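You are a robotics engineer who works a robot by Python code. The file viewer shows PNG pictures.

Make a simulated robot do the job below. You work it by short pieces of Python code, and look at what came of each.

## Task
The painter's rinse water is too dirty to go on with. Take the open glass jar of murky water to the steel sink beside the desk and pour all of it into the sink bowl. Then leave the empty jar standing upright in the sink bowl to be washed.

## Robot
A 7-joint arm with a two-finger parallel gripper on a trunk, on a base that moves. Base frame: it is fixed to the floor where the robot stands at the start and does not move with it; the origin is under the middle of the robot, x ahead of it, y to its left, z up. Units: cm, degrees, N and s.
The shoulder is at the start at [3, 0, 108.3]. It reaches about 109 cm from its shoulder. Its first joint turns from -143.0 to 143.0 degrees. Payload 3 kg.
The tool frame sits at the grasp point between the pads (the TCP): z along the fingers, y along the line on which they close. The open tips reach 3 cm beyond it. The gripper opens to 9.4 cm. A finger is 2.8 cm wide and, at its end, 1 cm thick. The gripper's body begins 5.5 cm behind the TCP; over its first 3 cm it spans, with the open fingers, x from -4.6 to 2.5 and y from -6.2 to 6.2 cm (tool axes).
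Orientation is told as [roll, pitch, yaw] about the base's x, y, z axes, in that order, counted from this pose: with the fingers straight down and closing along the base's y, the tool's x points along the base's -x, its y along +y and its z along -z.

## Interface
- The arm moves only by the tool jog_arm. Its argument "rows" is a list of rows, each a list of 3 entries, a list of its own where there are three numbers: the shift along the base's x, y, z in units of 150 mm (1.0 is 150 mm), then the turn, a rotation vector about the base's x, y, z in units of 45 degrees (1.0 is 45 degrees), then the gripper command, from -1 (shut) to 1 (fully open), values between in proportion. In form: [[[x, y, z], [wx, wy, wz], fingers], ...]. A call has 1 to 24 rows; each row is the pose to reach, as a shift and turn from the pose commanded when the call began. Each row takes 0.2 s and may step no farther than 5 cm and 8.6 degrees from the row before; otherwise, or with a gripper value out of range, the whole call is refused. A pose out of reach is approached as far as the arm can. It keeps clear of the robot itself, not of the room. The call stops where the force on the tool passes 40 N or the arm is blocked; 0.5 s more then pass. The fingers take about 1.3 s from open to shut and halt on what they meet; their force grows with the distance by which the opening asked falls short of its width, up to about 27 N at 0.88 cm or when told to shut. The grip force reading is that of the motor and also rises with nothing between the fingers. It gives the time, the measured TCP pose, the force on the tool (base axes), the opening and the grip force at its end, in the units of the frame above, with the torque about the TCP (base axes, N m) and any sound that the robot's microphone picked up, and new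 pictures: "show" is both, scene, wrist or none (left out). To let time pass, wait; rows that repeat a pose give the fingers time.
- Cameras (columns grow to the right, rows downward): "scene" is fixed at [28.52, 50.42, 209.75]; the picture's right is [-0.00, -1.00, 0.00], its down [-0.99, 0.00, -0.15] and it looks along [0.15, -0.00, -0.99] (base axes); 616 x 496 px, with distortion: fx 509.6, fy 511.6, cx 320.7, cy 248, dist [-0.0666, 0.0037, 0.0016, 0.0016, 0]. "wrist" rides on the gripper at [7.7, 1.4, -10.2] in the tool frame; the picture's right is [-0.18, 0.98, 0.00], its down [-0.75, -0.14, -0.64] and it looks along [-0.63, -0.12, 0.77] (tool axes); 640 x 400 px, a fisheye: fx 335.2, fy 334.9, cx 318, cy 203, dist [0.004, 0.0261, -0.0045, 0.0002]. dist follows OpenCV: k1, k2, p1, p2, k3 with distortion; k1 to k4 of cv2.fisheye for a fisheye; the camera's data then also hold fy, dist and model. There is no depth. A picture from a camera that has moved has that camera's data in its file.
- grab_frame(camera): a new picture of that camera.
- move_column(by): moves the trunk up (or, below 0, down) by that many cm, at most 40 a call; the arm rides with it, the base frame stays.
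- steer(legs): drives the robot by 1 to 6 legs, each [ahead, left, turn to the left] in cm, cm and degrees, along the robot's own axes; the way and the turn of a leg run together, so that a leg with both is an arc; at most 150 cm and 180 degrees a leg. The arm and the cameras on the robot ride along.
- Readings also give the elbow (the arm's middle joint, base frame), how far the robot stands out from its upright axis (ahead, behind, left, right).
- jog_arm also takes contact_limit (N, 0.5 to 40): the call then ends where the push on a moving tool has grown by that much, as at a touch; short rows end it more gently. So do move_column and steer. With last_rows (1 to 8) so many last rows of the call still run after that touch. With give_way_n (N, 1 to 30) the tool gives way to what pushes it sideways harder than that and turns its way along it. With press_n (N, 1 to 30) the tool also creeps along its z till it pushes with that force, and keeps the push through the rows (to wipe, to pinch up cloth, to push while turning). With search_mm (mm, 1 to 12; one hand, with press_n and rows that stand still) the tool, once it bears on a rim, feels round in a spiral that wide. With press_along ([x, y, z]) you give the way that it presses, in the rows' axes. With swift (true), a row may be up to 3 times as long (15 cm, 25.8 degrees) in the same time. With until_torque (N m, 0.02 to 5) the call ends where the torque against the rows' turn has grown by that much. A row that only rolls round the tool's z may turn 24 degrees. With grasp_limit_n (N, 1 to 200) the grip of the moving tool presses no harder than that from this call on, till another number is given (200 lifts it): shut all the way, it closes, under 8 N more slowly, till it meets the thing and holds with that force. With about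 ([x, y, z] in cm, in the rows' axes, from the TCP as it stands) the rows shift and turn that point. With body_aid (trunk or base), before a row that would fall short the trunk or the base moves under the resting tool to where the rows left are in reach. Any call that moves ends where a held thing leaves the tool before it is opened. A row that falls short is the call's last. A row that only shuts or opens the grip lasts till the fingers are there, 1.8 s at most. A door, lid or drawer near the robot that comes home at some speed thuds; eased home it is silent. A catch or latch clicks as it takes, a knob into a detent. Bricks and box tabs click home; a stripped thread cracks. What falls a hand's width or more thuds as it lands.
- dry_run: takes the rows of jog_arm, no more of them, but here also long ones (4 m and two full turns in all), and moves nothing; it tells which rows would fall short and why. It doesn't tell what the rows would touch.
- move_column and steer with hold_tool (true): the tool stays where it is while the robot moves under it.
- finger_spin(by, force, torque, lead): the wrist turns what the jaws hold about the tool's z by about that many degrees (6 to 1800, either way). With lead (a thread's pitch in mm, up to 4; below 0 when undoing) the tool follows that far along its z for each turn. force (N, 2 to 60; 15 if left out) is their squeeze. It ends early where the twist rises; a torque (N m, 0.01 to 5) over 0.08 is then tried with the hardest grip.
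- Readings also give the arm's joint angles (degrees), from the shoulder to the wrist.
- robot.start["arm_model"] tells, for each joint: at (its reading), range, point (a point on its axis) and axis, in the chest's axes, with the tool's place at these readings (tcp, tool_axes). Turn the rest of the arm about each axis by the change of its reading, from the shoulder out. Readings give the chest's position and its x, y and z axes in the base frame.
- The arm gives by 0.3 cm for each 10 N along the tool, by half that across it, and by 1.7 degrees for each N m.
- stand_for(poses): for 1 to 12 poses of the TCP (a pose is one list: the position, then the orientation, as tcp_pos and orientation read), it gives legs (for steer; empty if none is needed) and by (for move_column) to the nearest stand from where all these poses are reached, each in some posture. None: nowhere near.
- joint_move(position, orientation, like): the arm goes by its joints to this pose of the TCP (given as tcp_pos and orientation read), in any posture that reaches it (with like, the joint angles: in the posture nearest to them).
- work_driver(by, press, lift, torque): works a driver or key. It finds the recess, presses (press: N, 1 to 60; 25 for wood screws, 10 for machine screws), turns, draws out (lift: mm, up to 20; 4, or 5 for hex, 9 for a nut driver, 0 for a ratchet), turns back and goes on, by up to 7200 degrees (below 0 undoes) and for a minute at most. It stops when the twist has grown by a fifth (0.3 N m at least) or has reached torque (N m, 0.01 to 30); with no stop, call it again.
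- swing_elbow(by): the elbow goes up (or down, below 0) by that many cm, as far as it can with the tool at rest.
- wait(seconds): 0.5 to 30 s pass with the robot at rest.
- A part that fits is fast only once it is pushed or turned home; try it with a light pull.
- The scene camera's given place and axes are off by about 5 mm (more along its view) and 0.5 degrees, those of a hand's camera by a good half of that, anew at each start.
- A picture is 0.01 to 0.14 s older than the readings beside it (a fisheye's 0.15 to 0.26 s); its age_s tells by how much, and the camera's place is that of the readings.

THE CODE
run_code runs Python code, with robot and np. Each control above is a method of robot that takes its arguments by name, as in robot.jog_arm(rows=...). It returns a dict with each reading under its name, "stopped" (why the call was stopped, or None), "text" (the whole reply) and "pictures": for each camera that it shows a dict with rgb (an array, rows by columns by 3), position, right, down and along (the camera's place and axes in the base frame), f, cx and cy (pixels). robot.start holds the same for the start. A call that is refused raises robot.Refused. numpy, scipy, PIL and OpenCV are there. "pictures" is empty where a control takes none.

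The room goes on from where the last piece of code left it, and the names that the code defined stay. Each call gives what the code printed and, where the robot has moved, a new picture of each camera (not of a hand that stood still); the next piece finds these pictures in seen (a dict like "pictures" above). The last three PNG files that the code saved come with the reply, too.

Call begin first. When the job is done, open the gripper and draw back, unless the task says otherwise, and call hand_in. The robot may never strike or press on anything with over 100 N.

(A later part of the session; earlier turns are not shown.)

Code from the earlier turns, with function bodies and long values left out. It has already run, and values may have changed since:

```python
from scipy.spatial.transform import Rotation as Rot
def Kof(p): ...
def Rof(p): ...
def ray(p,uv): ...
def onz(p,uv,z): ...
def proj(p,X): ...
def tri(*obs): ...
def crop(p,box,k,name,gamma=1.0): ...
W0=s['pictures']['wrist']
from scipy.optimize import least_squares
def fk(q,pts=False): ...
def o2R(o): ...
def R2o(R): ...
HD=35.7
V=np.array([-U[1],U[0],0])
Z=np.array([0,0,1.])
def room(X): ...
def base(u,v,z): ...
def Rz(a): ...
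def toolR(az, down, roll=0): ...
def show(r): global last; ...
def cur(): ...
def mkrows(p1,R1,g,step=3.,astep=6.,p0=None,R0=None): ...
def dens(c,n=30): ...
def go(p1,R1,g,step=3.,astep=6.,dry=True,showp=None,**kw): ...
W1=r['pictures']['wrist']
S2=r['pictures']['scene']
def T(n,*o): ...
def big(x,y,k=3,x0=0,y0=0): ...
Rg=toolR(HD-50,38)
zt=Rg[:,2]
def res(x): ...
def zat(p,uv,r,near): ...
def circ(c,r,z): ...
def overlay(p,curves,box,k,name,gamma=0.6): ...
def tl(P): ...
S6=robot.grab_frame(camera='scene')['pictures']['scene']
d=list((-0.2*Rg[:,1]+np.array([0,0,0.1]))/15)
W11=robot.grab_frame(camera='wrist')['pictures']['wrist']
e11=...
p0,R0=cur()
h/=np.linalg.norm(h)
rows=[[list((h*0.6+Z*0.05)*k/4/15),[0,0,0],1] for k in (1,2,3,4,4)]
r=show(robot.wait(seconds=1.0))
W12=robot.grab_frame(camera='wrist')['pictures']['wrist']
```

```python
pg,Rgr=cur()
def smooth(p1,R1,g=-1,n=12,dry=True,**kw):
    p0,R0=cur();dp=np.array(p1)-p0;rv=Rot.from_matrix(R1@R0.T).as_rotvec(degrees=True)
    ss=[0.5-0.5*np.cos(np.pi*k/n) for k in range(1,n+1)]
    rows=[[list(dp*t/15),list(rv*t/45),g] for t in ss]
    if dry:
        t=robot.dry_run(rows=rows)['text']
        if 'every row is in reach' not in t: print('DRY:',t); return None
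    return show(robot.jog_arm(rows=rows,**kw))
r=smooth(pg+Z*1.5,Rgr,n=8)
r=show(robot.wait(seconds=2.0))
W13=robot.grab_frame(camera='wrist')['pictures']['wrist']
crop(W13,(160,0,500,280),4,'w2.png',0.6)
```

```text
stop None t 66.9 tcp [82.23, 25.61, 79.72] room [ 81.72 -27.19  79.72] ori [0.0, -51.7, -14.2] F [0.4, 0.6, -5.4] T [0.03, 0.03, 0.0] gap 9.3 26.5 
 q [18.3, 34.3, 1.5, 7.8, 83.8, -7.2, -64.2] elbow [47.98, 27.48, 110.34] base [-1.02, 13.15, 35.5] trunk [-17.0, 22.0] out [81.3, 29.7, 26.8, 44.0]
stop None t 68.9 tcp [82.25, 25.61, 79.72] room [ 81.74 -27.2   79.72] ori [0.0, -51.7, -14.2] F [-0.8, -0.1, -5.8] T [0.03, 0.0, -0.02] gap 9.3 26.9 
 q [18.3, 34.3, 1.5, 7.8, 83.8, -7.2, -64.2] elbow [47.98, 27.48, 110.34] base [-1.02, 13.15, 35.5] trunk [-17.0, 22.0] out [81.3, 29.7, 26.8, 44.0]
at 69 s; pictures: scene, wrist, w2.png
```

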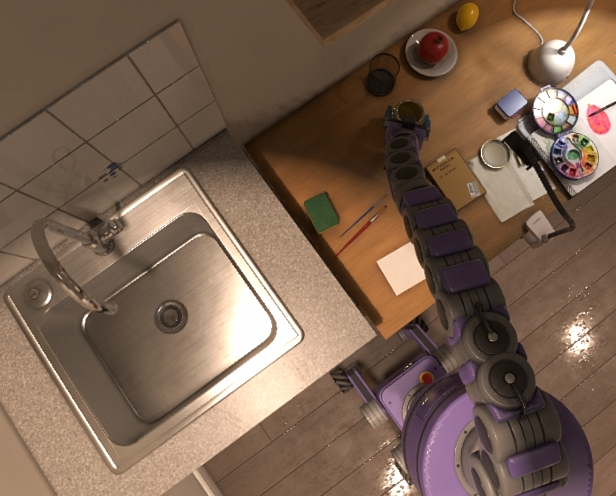

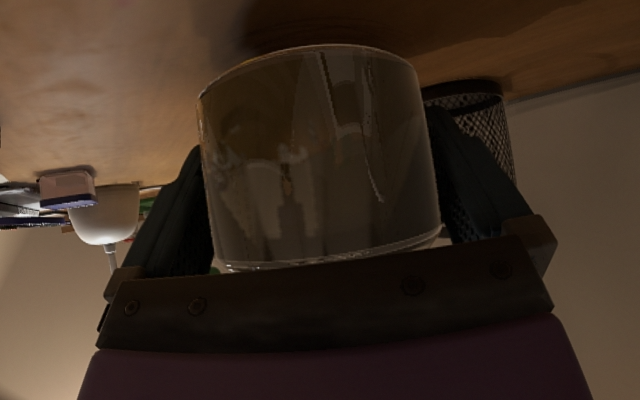

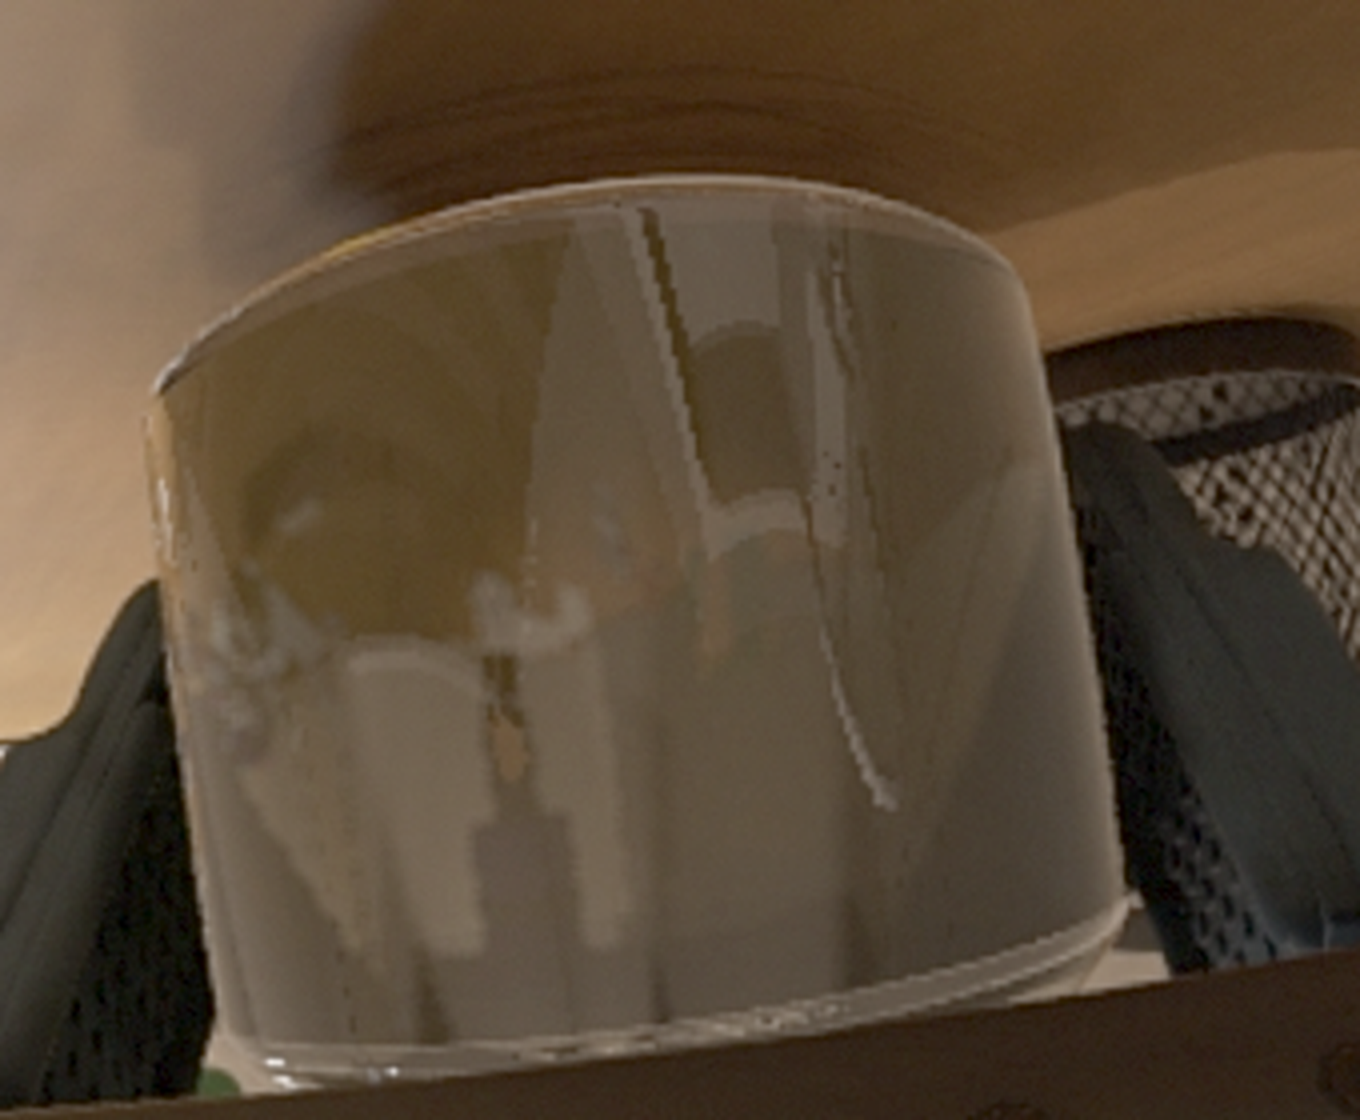

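```python
print('jar by scene',onz(S6,big(352,332,6,350,60),82.4))
def Rup(az): return Rz(az+50)@Rgr   # jar upright, hand azimuth az relative to the wall normal
r=smooth(base(73,-15,92),Rup(-45),n=24)
if r and not r['stopped']:
    r=smooth(base(66,2,102),Rup(-25),n=24)
Sx=robot.grab_frame(camera='scene')['pictures']['scene']
crop(S2,(0,150,320,496),4,'s2.png',0.8)
```

```text
jar by scene [82.57 27.05 82.4 ]
stop None t 74.2 tcp [67.98, 30.47, 92.05] room [ 72.99 -14.92  92.05] ori [-0.2, -52.0, -9.2] F [0.5, 0.2, -5.5] T [0.03, 0.05, 0.0] gap 9.3 26.1 
 q [28.4, 21.9, -18.2, 23.3, 59.0, -10.4, -8.4] elbow [39.89, 33.75, 127.12] base [-1.02, 13.15, 35.5] trunk [-17.0, 22.0] out [72.3, 29.7, 26.9, 31.9]
stop None t 80.0 tcp [52.56, 40.08, 102.01] room [ 66.07   1.88 102.01] ori [-0.1, -51.8, 10.8] F [0.9, 0.1, -5.5] T [0.0, 0.04, 0.02] gap 9.3 26.6 
 q [3.1, 13.8, -17.6, 33.7, 23.6, -12.8, 31.4] elbow [24.61, 41.22, 136.96] base [-1.03, 13.15, 35.5] trunk [-17.0, 22.0] out [64.3, 29.8, 26.9, 25.6]
at 80 s; pictures: scene, wrist, s2.png
```

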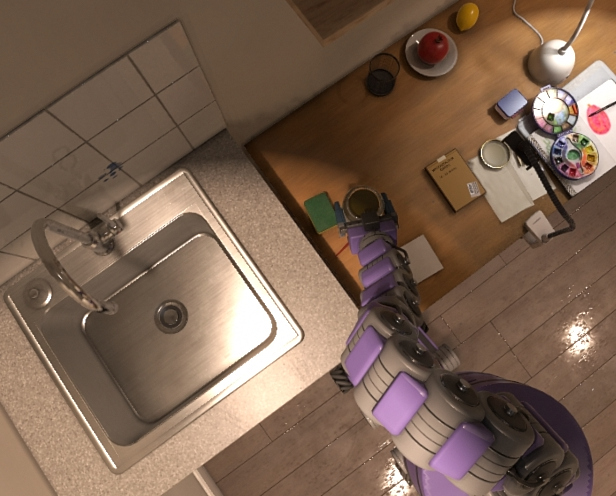

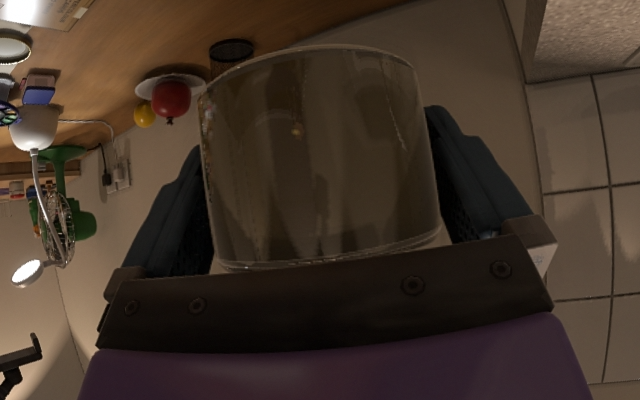

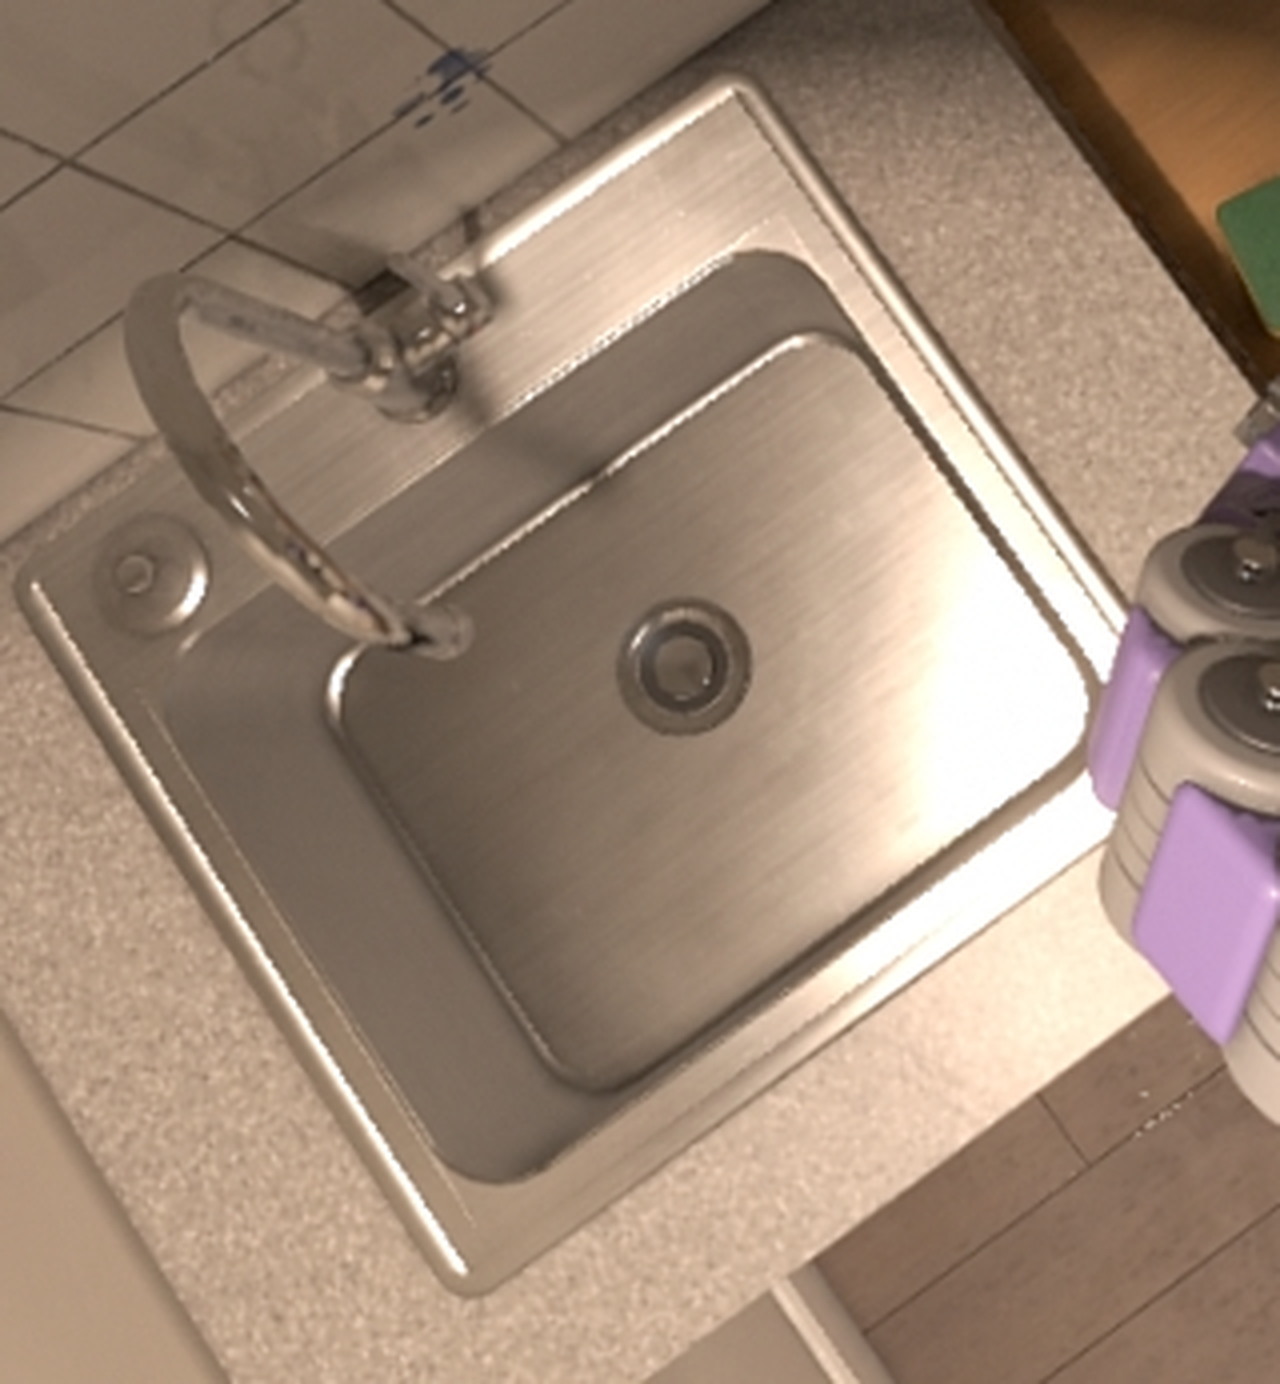

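```python
def fixS(p,rv):
    q=dict(p);R=Rot.from_rotvec(rv).as_matrix()
    for k in('right','down','along'): q[k]=R@np.array(p[k])
    return q
d0=ray(S6,big(352,332,6,350,60))[1];d1=np.array([83.1,25.4,82.4])-S6['position'];d1/=np.linalg.norm(d1)
rvS=np.cross(d0,d1);print(np.degrees(rvS))
Sc=fixS(S2,rvS)
for n,a,b in [('counter corner',(378.5,335),big(675,193)),('sink FR',(305,334),big(1022,118)),('drain',big(684,666,4,0,150),big(1533,90)),('floor BR',big(815,340,4,0,150),big(1425,385)),('floor BL',big(333,700,4,0,150),big(1800,75)),('faucet base',big(415,385,4,0,150),big(1790,412)),('desk corner',(385.5,339),(224,36))]:
    T(n,(Sc,a),(W0,b))
T('counter BR',(Sc,(226.5,128.5)),(W1,(517,57)))
T('counter BR',(Sc,(226.5,128.5)),(seen['wrist'],(527,83)))
for n,pts,z in [('rim back',[(730,258),(510,410),(290,560)],90),('rim right',[(820,280),(950,460),(1090,660)],90),('rim front',[(1080,765),(850,945),(540,1170)],90),('rim left',[(440,1150),(300,930),(165,715)],90),
  ('floor back',[(780,350),(420,600)],72),('floor left',[(345,740),(550,1050)],72),('floor right',[(870,370),(1080,680)],72),('floor front',[(650,1075),(1050,760)],72),('drain',[(684,666),(750,666)],71.5),('wall',[(0,1020),(225,1380)],90)]:
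    print(n,[room(onz(Sc,big(x,y,4,0,150),z)) for x,y in pts])
for n,uv in [('spout tip',(445,630)),('spout',(385,635)),('arc',(250,520)),('top',(150,300))]:
    o,d=ray(Sc,big(*uv,4,0,150));t=(55.6-o@V)/(d@V);print(n,room(o+t*d))
```

```text
[-0.61 -0.2  -0.22]
counter corner [26.   35.48 88.16] room [41.82 13.64 88.16] [0.04, 0.04]
sink FR [26.36 53.16 85.79] room [52.43 27.79 85.79] [0.26, 0.26]
drain [30.73 89.63 71.92] room [77.26 54.85 71.92] [0.39, 0.39]
floor BR [52.67 81.01 73.62] room [90.05 35.05 73.62] [0.38, 0.38]
floor BL [ 28.52 112.37  74.51] room [88.73 74.61 74.51] [0.31, 0.31]
faucet base [ 46.8  100.78  91.72] room [96.81 54.53 91.72] [0.46, 0.46]
desk corner [24.34 31.17 69.77] room [37.96 11.11 69.77] [0.31, 0.31]
counter BR [75.79 72.17 91.31] room [103.66  14.38  91.31] [0.35, 0.35]
counter BR [75.98 72.13 90.81] room [103.79  14.24  90.81] [0.25, 0.25]
rim back [array([92.68, 34.78, 90.  ]), array([92.85, 50.64, 90.  ]), array([93.2 , 66.32, 90.  ])]
rim right [array([88.34, 31.13, 90.  ]), array([74.82, 30.97, 90.  ]), array([60.41, 31.05, 90.  ])]
rim front [array([55.85, 35.01, 90.  ]), array([55.34, 51.62, 90.  ]), array([55.44, 73.28, 90.  ])]
rim left [array([59.71, 77.42, 90.  ]), array([74.78, 77.38, 90.  ]), array([89.96, 77.39, 90.  ])]
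floor back [array([91.3 , 37.14, 72.  ]), array([91.68, 66.72, 72.  ])]
floor left [array([86.83, 76.03, 72.  ]), array([61.82, 75.8 , 72.  ])]
floor right [array([86.49, 32.9 , 72.  ]), array([60.9 , 33.37, 72.  ])]
floor front [array([56.63, 71.26, 72.  ]), array([57.79, 38.05, 72.  ])]
drain [array([77.44, 54.56, 71.5 ]), array([74.8 , 50.92, 71.5 ])]
wall [array([80.93, 95.03, 90.  ]), array([56.35, 94.85, 90.  ])]
spout tip [ 79.62  55.6  107.37]
spout [ 78.99  55.6  115.34]
arc [ 84.85  55.6  122.07]
top [ 97.98  55.6  117.9 ]
at 80 s; pictures: none, as the robot has not moved
```

```python
r=show(robot.steer(legs=[[-1,28,0]],hold_tool=True))
print(room(list(r['robot x, y, heading'][:2])+[0]))
```

```text
stop None t 86.0 tcp [52.46, 40.36, 101.96] room [ 66.15   2.16 101.96] ori [-0.2, -52.1, 10.9] F [-0.7, -0.2, -3.8] T [-0.03, 0.04, -0.01] gap 9.3 26.3 
 q [42.9, 16.4, -10.1, 27.0, -18.1, -11.3, 24.0] elbow [24.1, 39.4, 136.5] base [-17.65, 35.05, 35.8] trunk [-16.9, 22.1] out [65.3, 29.7, 26.9, 43.2]
[ 6.12 38.76  0.  ]
at 86 s; pictures: scene, wrist
```

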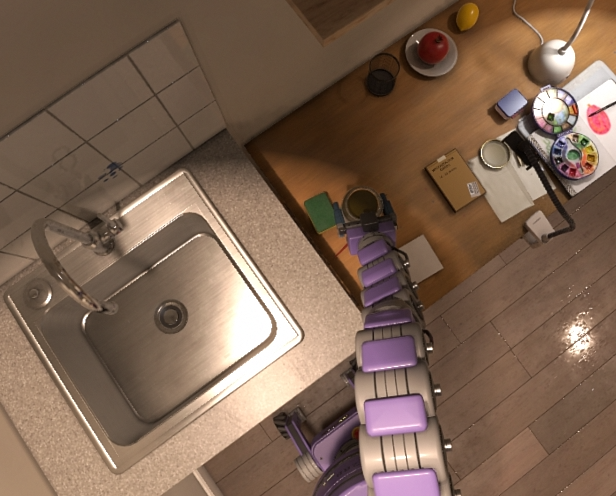

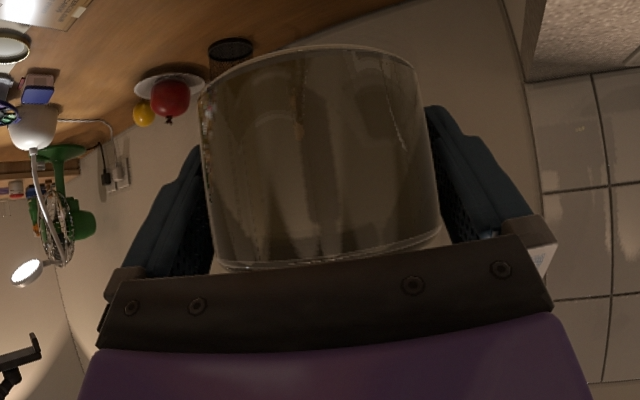

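```python
r=smooth(base(67,25,101.5),Rup(-10),n=24)
if r and not r['stopped']:
    r=smooth(base(68,47,100.5),Rup(5),n=24)
r=show(robot.wait(seconds=2.0))
```

```text
stop None t 91.9 tcp [39.73, 59.31, 101.36] room [ 66.87  24.98 101.36] ori [0.0, -51.6, 25.7] F [-0.1, 0.2, -4.7] T [0.0, 0.01, 0.02] gap 9.3 26.2 
 q [18.7, 13.8, -13.8, 32.9, -6.8, -15.8, 26.6] elbow [15.33, 55.01, 137.04] base [-17.62, 35.01, 35.8] trunk [-16.9, 22.1] out [64.9, 29.7, 26.9, 27.0]
stop None t 97.5 tcp [27.78, 77.96, 100.7] room [ 68.05  47.1  100.7 ] ori [-0.3, -52.0, 41.0] F [-0.1, -0.4, -5.4] T [-0.03, 0.02, 0.01] gap 9.3 26.3 
 q [-5.9, 14.3, -15.5, 32.9, 4.3, -15.3, 28.1] elbow [4.56, 67.0, 136.23] base [-17.62, 35.01, 35.8] trunk [-16.9, 22.1] out [65.6, 29.8, 26.9, 27.0]
stop None t 99.5 tcp [27.77, 77.95, 100.69] room [ 68.04  47.1  100.69] ori [-0.3, -52.0, 41.0] F [0.4, 1.4, -5.8] T [-0.02, -0.01, 0.01] gap 9.3 26.7 
 q [-5.9, 14.3, -15.5, 32.9, 4.4, -15.3, 28.1] elbow [4.56, 67.0, 136.23] base [-17.62, 35.01, 35.8] trunk [-16.9, 22.1] out [65.6, 29.8, 26.9, 27.0]
at 100 s; pictures: scene, wrist
```

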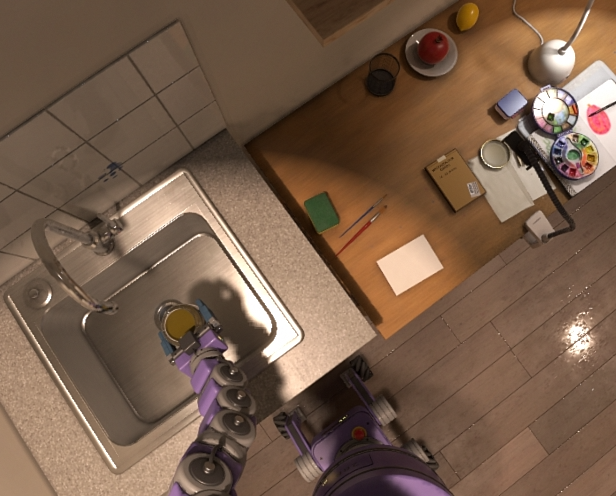

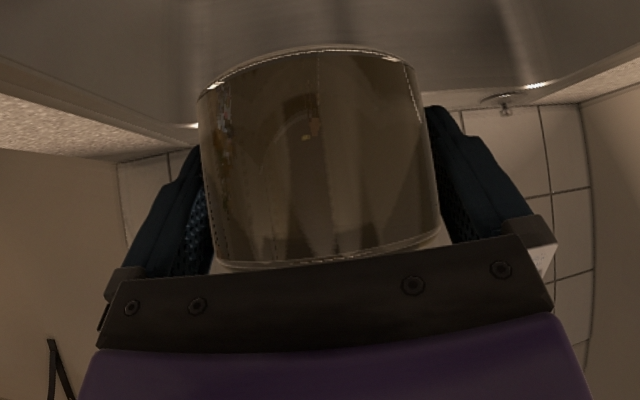

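```python
AZ=5
def Rp(roll,b=38.2,az=AZ): return toolR(HD+az,b,roll)
nj=Rgr.T@Z   # jar's up axis in the tool frame
def tilt(R): return np.degrees(np.arccos((R@nj)[2]))
def rel(p,R,g=-1):
    p0,R0=cur();return [list((np.array(p)-p0)/15),list(Rot.from_matrix(R@R0.T).as_rotvec(degrees=True)/45),g]
PP=base(76,49,87);PD=base(69,48,99.5)
seq=[(PP,Rp(0))]+[(PP,Rp(-a)) for a in (40,80,120,160)]+[(PP+(PD-PP)*t,Rp(-160,38.2-36*t)) for t in (0.33,0.66,1)]
for p,R in seq: print(round(tilt(R),1),room(R@nj),'cam',room(p+R@np.array([10,1.4,-11])))
print(robot.dry_run(rows=[rel(*x) for x in seq])['text'])
for u,v,az in [(83,43,-10),(83,66,20),(82,68,25)]:
    print(u,v,robot.dry_run(rows=[rel(PP,Rp(0)),rel(base(u,v,82),Rp(0,az=az)),rel(base(u,v,76),Rp(0,az=az))])['text'])
```

```text
0.0 [ 0. -0.  1.] cam [61.11 49.1  85.94]
31.2 [-0.16  0.49  0.86] cam [62.58 42.45 87.08]
60.7 [-0.47  0.74  0.49] cam [66.31 38.51 91.35]
85.8 [-0.79  0.61  0.07] cam [70.54 39.13 96.78]
101.4 [-0.96  0.19 -0.2 ] cam [ 73.3   44.01 100.81]
112.8 [-0.9   0.19 -0.39] cam [ 68.22  43.44 104.  ]
124.1 [-0.8   0.2  -0.56] cam [ 63.4   42.89 106.63]
135.6 [-0.67  0.21 -0.71] cam [ 58.8   42.35 108.83]
every row is in reach
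83 43 every row is in reach
83 66 every row is in reach
82 68 every row is in reach
at 100 s; pictures: scene, wrist
```

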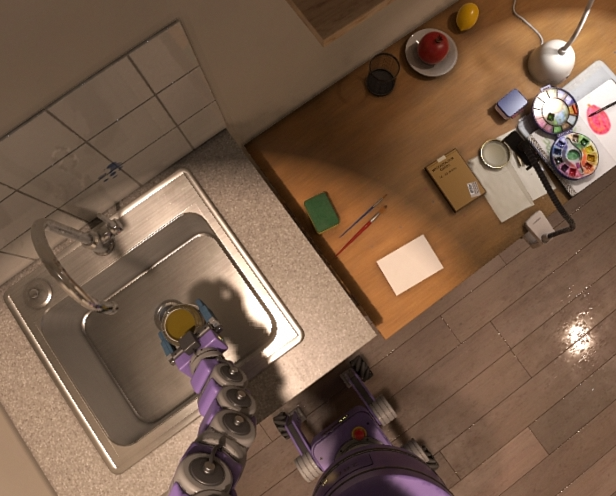

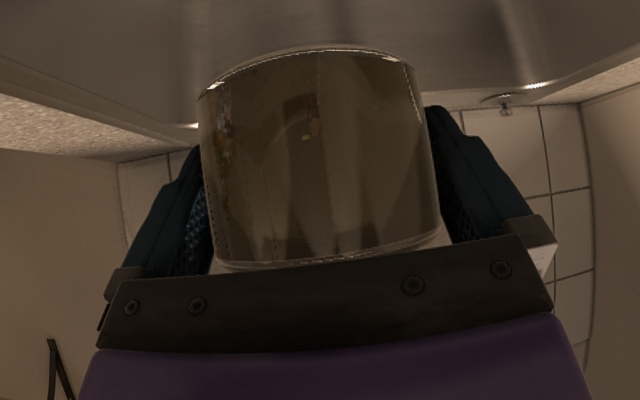

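```python
PP=base(78,49,87)
r=smooth(base(73.5,47.5,96),Rup(5),n=14)
if r and not r['stopped']:
    r=smooth(PP,Rup(5),n=18,contact_limit=8)
r=show(robot.wait(seconds=2.0))
```

```text
stop None t 102.7 tcp [31.99, 81.38, 95.86] room [73.47 47.42 95.86] ori [0.2, -51.6, 40.7] F [-0.2, -0.1, -5.8] T [-0.01, 0.03, -0.02] gap 9.3 26.4 
 q [1.0, 17.9, -17.6, 28.4, 7.2, -13.1, 24.4] elbow [8.67, 68.15, 131.41] base [-17.62, 35.01, 35.8] trunk [-16.9, 22.1] out [71.0, 29.8, 26.9, 27.0]
stop None t 107.7 tcp [34.73, 85.3, 87.11] room [77.98 49.   87.11] ori [0.1, -52.0, 40.8] F [0.1, 0.6, -5.0] T [0.0, 0.04, -0.01] gap 9.3 26.5 
 q [7.8, 24.0, -18.8, 22.7, 18.9, -11.9, 7.7] elbow [13.35, 68.56, 122.84] base [-17.62, 35.01, 35.8] trunk [-16.9, 22.1] out [75.6, 29.8, 26.9, 27.0]
stop None t 109.7 tcp [34.82, 85.36, 87.05] room [78.09 49.   87.05] ori [0.1, -52.0, 40.8] F [-0.7, -0.6, -4.5] T [-0.03, 0.01, -0.04] gap 9.3 26.5 
 q [7.7, 24.0, -18.8, 22.7, 18.9, -11.9, 7.6] elbow [13.34, 68.73, 123.04] base [-17.62, 35.01, 35.8] trunk [-16.9, 22.1] out [75.6, 29.8, 26.9, 27.0]
at 110 s; pictures: scene, wrist
```

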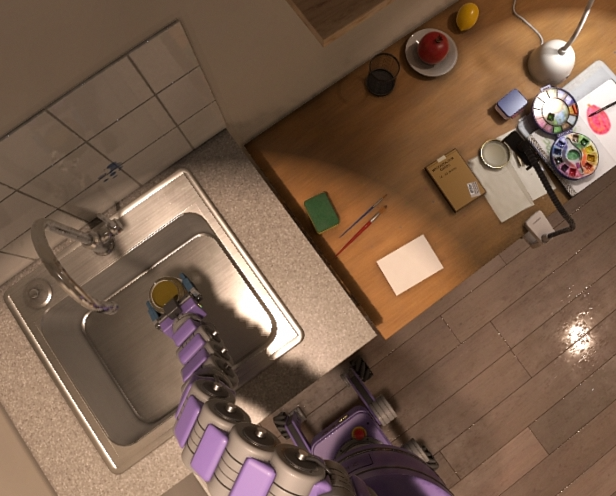

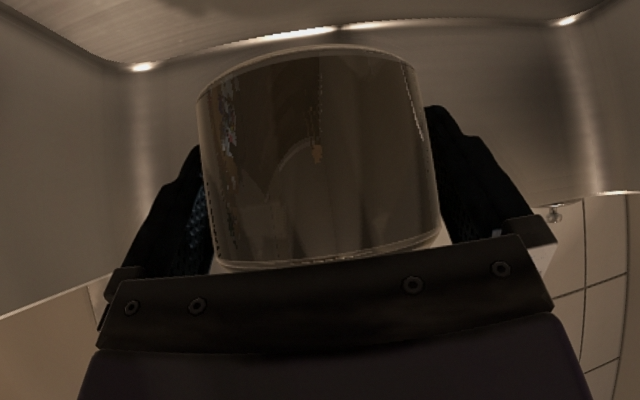

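```python
def lin(p1,R1,n,g=-1,**kw):
    p0,R0=cur();dp=np.array(p1)-p0;rv=Rot.from_matrix(R1@R0.T).as_rotvec(degrees=True)
    rows=[[list(dp*k/n/15),list(rv*k/n/45),g] for k in range(1,n+1)]
    t=robot.dry_run(rows=rows)['text']
    if 'every row is in reach' not in t: print('DRY:',t); return None
    return show(robot.jog_arm(rows=rows,**kw))
r=lin(PP,Rp(-30),10)
r=lin(PP,Rp(-70),20,show='both')
crop(r['pictures']['scene'],(60,200,310,440),4,'s2.png',0.8)
crop(r['pictures']['wrist'],(0,0,640,400),2,'w2.png',0.6)
```

```text
stop None t 112.0 tcp [34.74, 85.37, 87.03] room [78.03 49.06 87.03] ori [-32.3, -42.8, 83.8] F [0.3, 0.4, -5.1] T [-0.06, 0.03, 0.01] gap 9.3 26.1 
 q [9.5, 24.0, -20.6, 22.4, 20.4, -11.4, -22.0] elbow [13.12, 68.66, 122.97] base [-17.62, 35.01, 35.8] trunk [-16.9, 22.1] out [77.0, 29.8, 26.9, 27.0]
stop None t 116.4 tcp [34.62, 85.27, 87.15] room [77.87 49.04 87.15] ori [-50.1, -15.9, 118.0] F [0.2, 0.7, -3.7] T [0.01, 0.0, -0.03] gap 9.3 26.4 
 q [11.0, 23.9, -21.9, 22.4, 21.2, -11.5, -61.0] elbow [12.9, 68.28, 122.61] base [-17.62, 35.01, 35.8] trunk [-16.9, 22.1] out [77.7, 29.8, 26.9, 27.0]
at 116 s; pictures: scene, wrist, s2.png, w2.png
```

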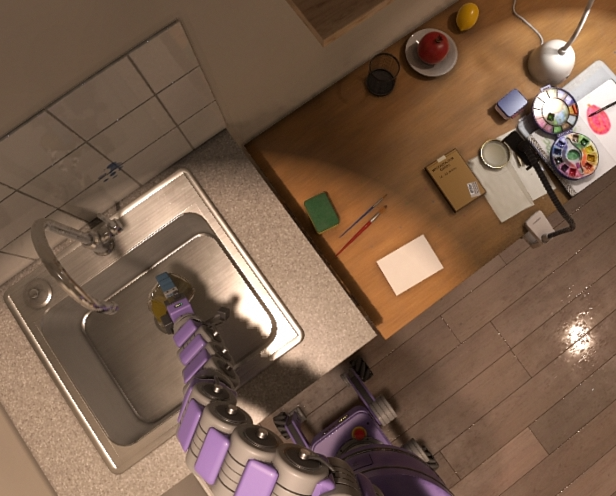

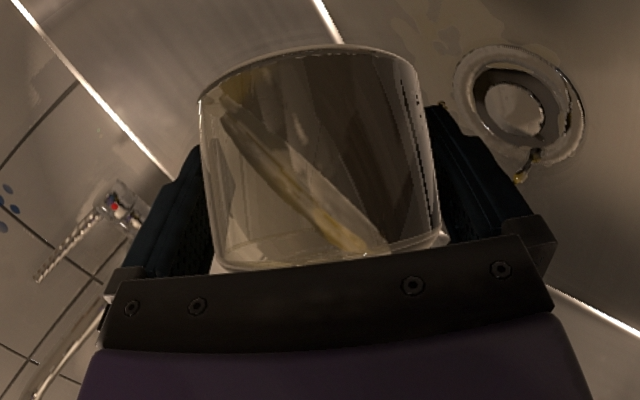

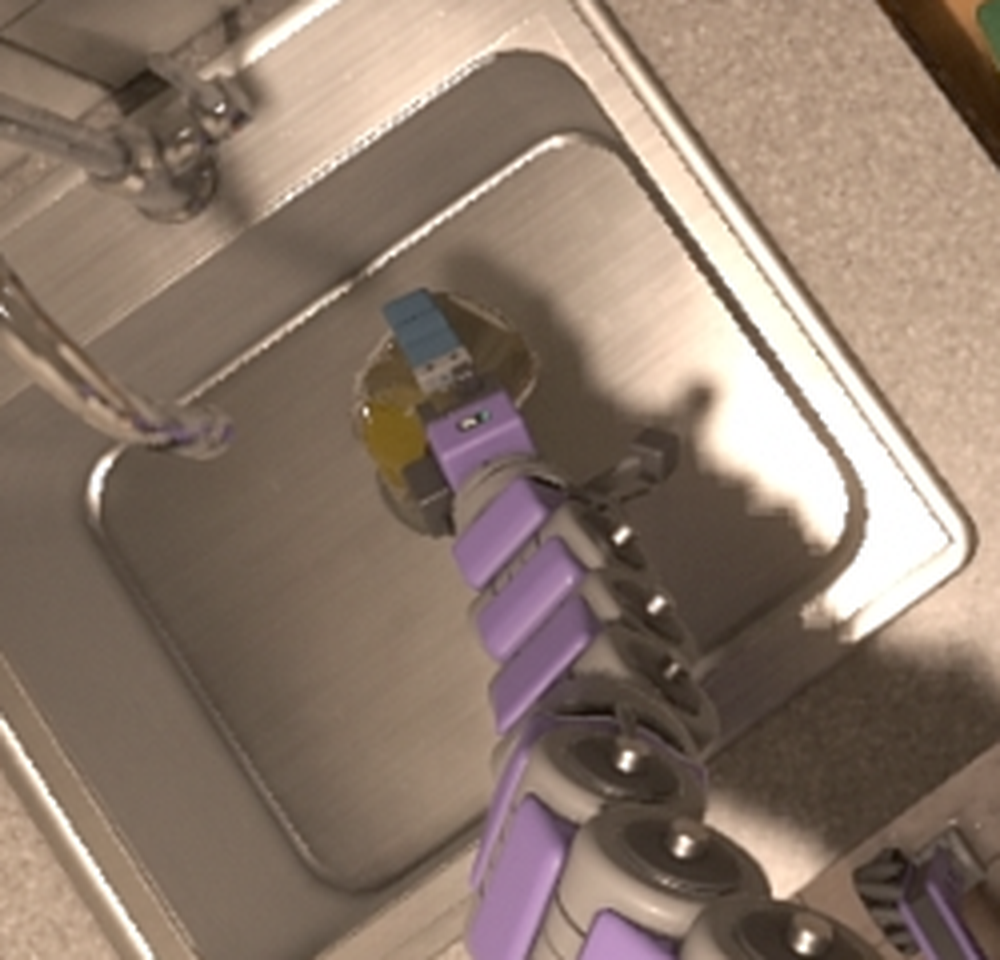

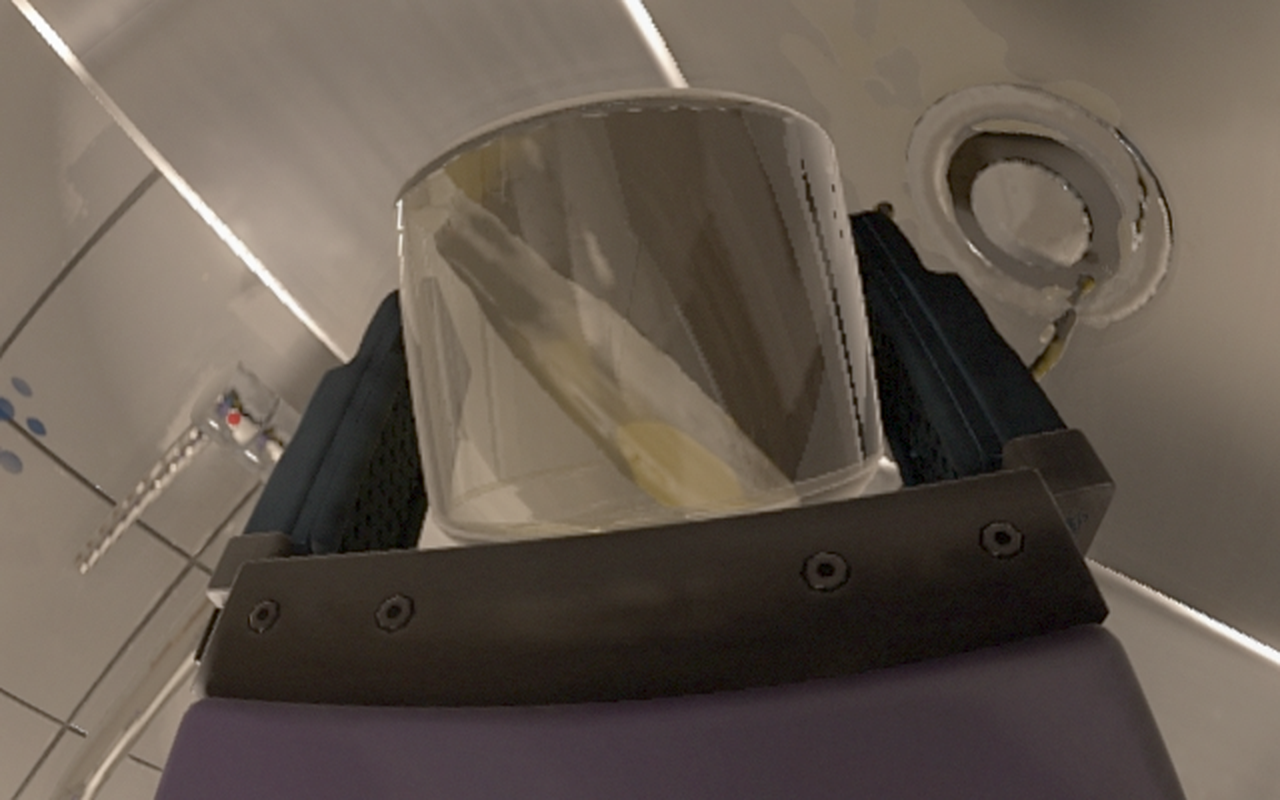

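```python
r=lin(PP,Rp(-115),22,show='wrist')
crop(r['pictures']['wrist'],(0,0,640,400),2,'w1.png',0.6)
if not r['stopped']:
    r=lin(PP,Rp(-163),20)
    r=show(robot.wait(seconds=2.0))
crop(robot.grab_frame(camera='scene')['pictures']['scene'],(60,200,310,440),4,'s2.png',0.8)
crop(robot.grab_frame(camera='wrist')['pictures']['wrist'],(0,0,640,400),2,'w2.png',0.6)
```

```text
stop None t 125.1 tcp [34.83, 85.36, 86.91] room [78.1  48.99 86.91] ori [-49.0, 19.8, 146.9] F [-0.6, -0.3, -2.6] T [-0.01, 0.03, 0.0] gap 9.27 26.1 
 q [11.4, 24.1, -22.0, 22.1, 22.2, -11.3, -108.0] elbow [12.96, 68.39, 122.4] base [-17.62, 35.01, 35.8] trunk [-16.9, 22.1] out [77.7, 29.8, 26.9, 27.0]
stop None t 130.1 tcp [34.64, 85.18, 86.91] room [77.84 48.96 86.91] ori [-20.6, 48.8, -166.0] F [-0.1, -0.5, -2.3] T [0.0, 0.05, 0.02] gap 9.26 25.5 
 q [11.5, 24.0, -22.4, 22.2, 22.4, -11.3, -154.8] elbow [12.6, 68.38, 122.6] base [-17.62, 35.01, 35.8] trunk [-16.9, 22.1] out [75.4, 29.8, 26.9, 27.0]
stop None t 132.2 tcp [34.62, 85.18, 86.92] room [77.82 48.97 86.92] ori [-20.7, 48.8, -166.1] F [-0.1, 0.9, -2.5] T [-0.02, 0.04, 0.01] gap 9.26 25.9 
 q [11.5, 24.0, -22.4, 22.2, 22.4, -11.3, -154.7] elbow [12.6, 68.38, 122.6] base [-17.62, 35.01, 35.8] trunk [-16.9, 22.1] out [75.4, 29.8, 26.9, 27.0]
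at 133 s; pictures: scene, wrist, w1.png, s2.png, w2.png
```

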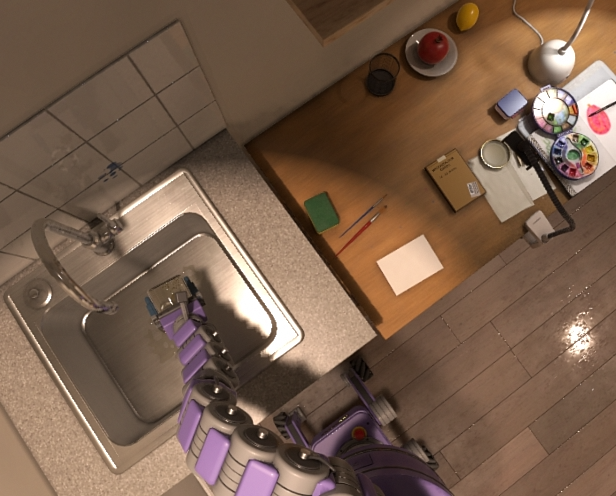

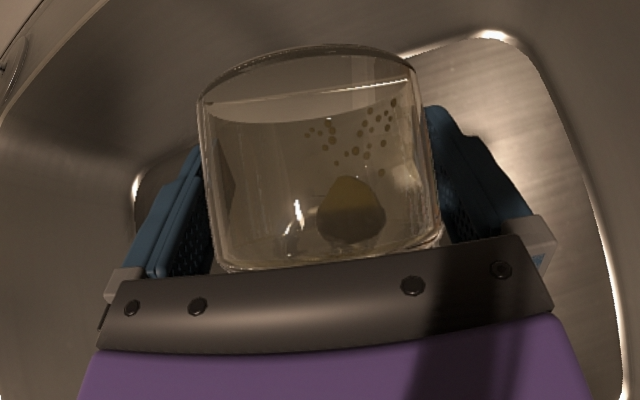

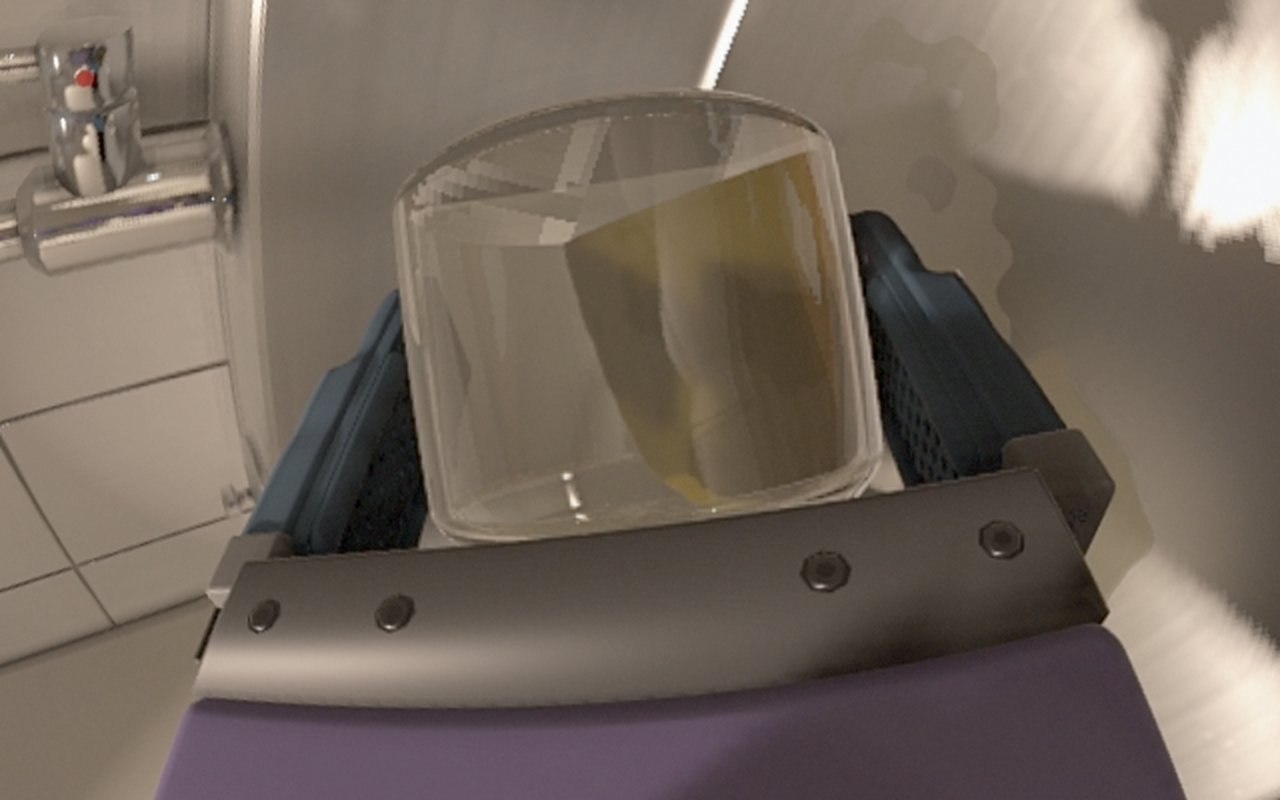

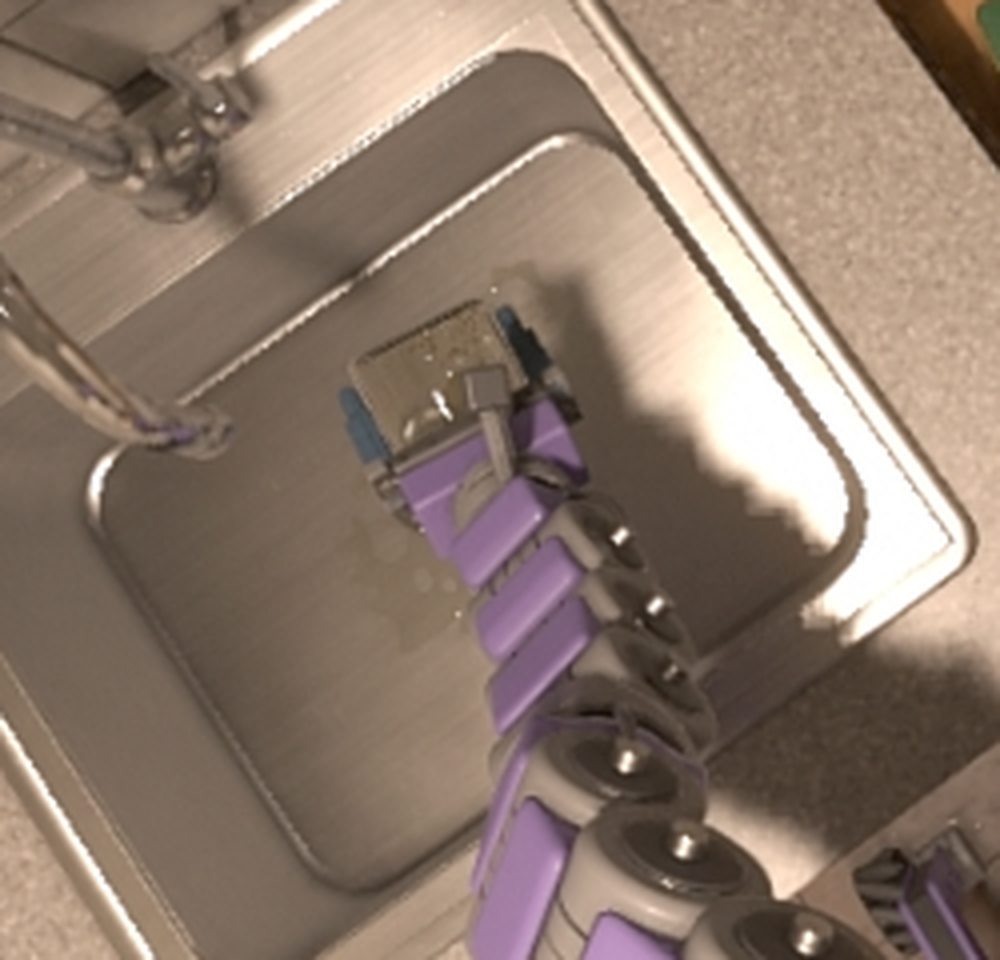

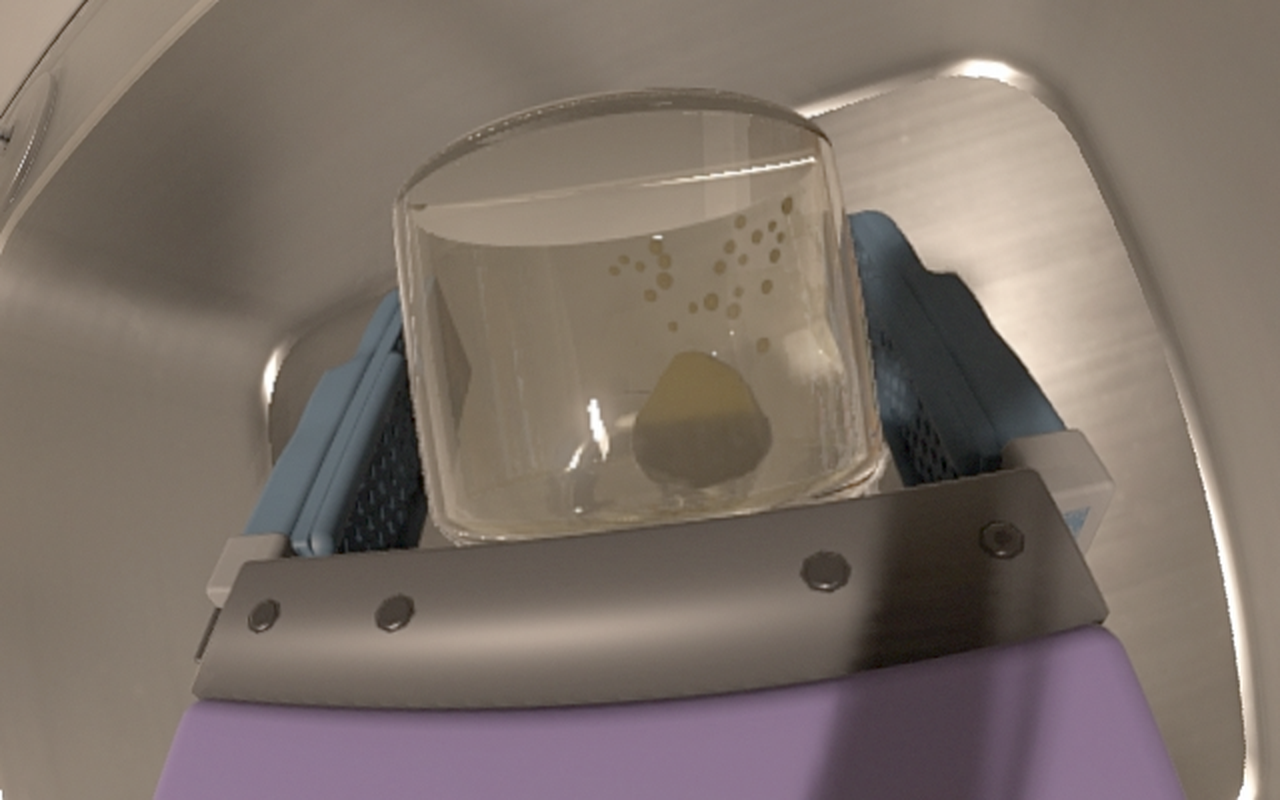

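```python
PD=base(70,47,99.5)
r=lin((PP+PD)/2,Rp(-163,20),16)
if r and not r['stopped']:
    r=lin(PD,Rp(-163,2),16)
    r=show(robot.wait(seconds=4.0))
print(tilt(cur()[1]))
crop(robot.grab_frame(camera='scene')['pictures']['scene'],(60,200,310,440),4,'s2.png',0.8)
crop(robot.grab_frame(camera='wrist')['pictures']['wrist'],(160,0,500,280),4,'w2.png',0.6)
```

```text
stop None t 136.1 tcp [32.13, 82.24, 93.23] room [74.08 48.04 93.23] ori [-38.4, 63.6, 179.3] F [0.2, -0.9, -2.3] T [0.02, 0.01, 0.0] gap 9.26 25.7 
 q [3.3, 22.0, -23.8, 28.6, 27.7, -22.4, -142.4] elbow [7.23, 69.07, 122.7] base [-17.62, 35.01, 35.8] trunk [-16.9, 22.1] out [71.3, 29.8, 26.9, 27.0]
stop None t 139.8 tcp [29.38, 78.97, 99.6] room [69.94 46.99 99.6 ] ori [-83.4, 73.2, 137.1] F [0.4, 0.4, -1.8] T [0.01, 0.0, 0.01] gap 9.26 25.9 
 q [-7.2, 22.5, -19.2, 33.2, 36.9, -33.2, -137.7] elbow [4.03, 70.1, 121.09] base [-17.62, 35.01, 35.8] trunk [-16.9, 22.1] out [67.4, 29.8, 26.9, 27.0]
stop None t 143.8 tcp [29.42, 78.94, 99.59] room [69.96 46.94 99.59] ori [-83.5, 73.2, 137.0] F [-0.1, 0.6, -1.8] T [-0.02, 0.02, -0.02] gap 9.26 25.4 
 q [-7.1, 22.5, -19.2, 33.1, 36.8, -33.2, -137.6] elbow [3.64, 69.62, 120.95] base [-17.62, 35.01, 35.8] trunk [-16.9, 22.1] out [67.4, 29.8, 26.9, 27.0]
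137.06123900723168
at 144 s; pictures: scene, wrist, s2.png, w2.png
```

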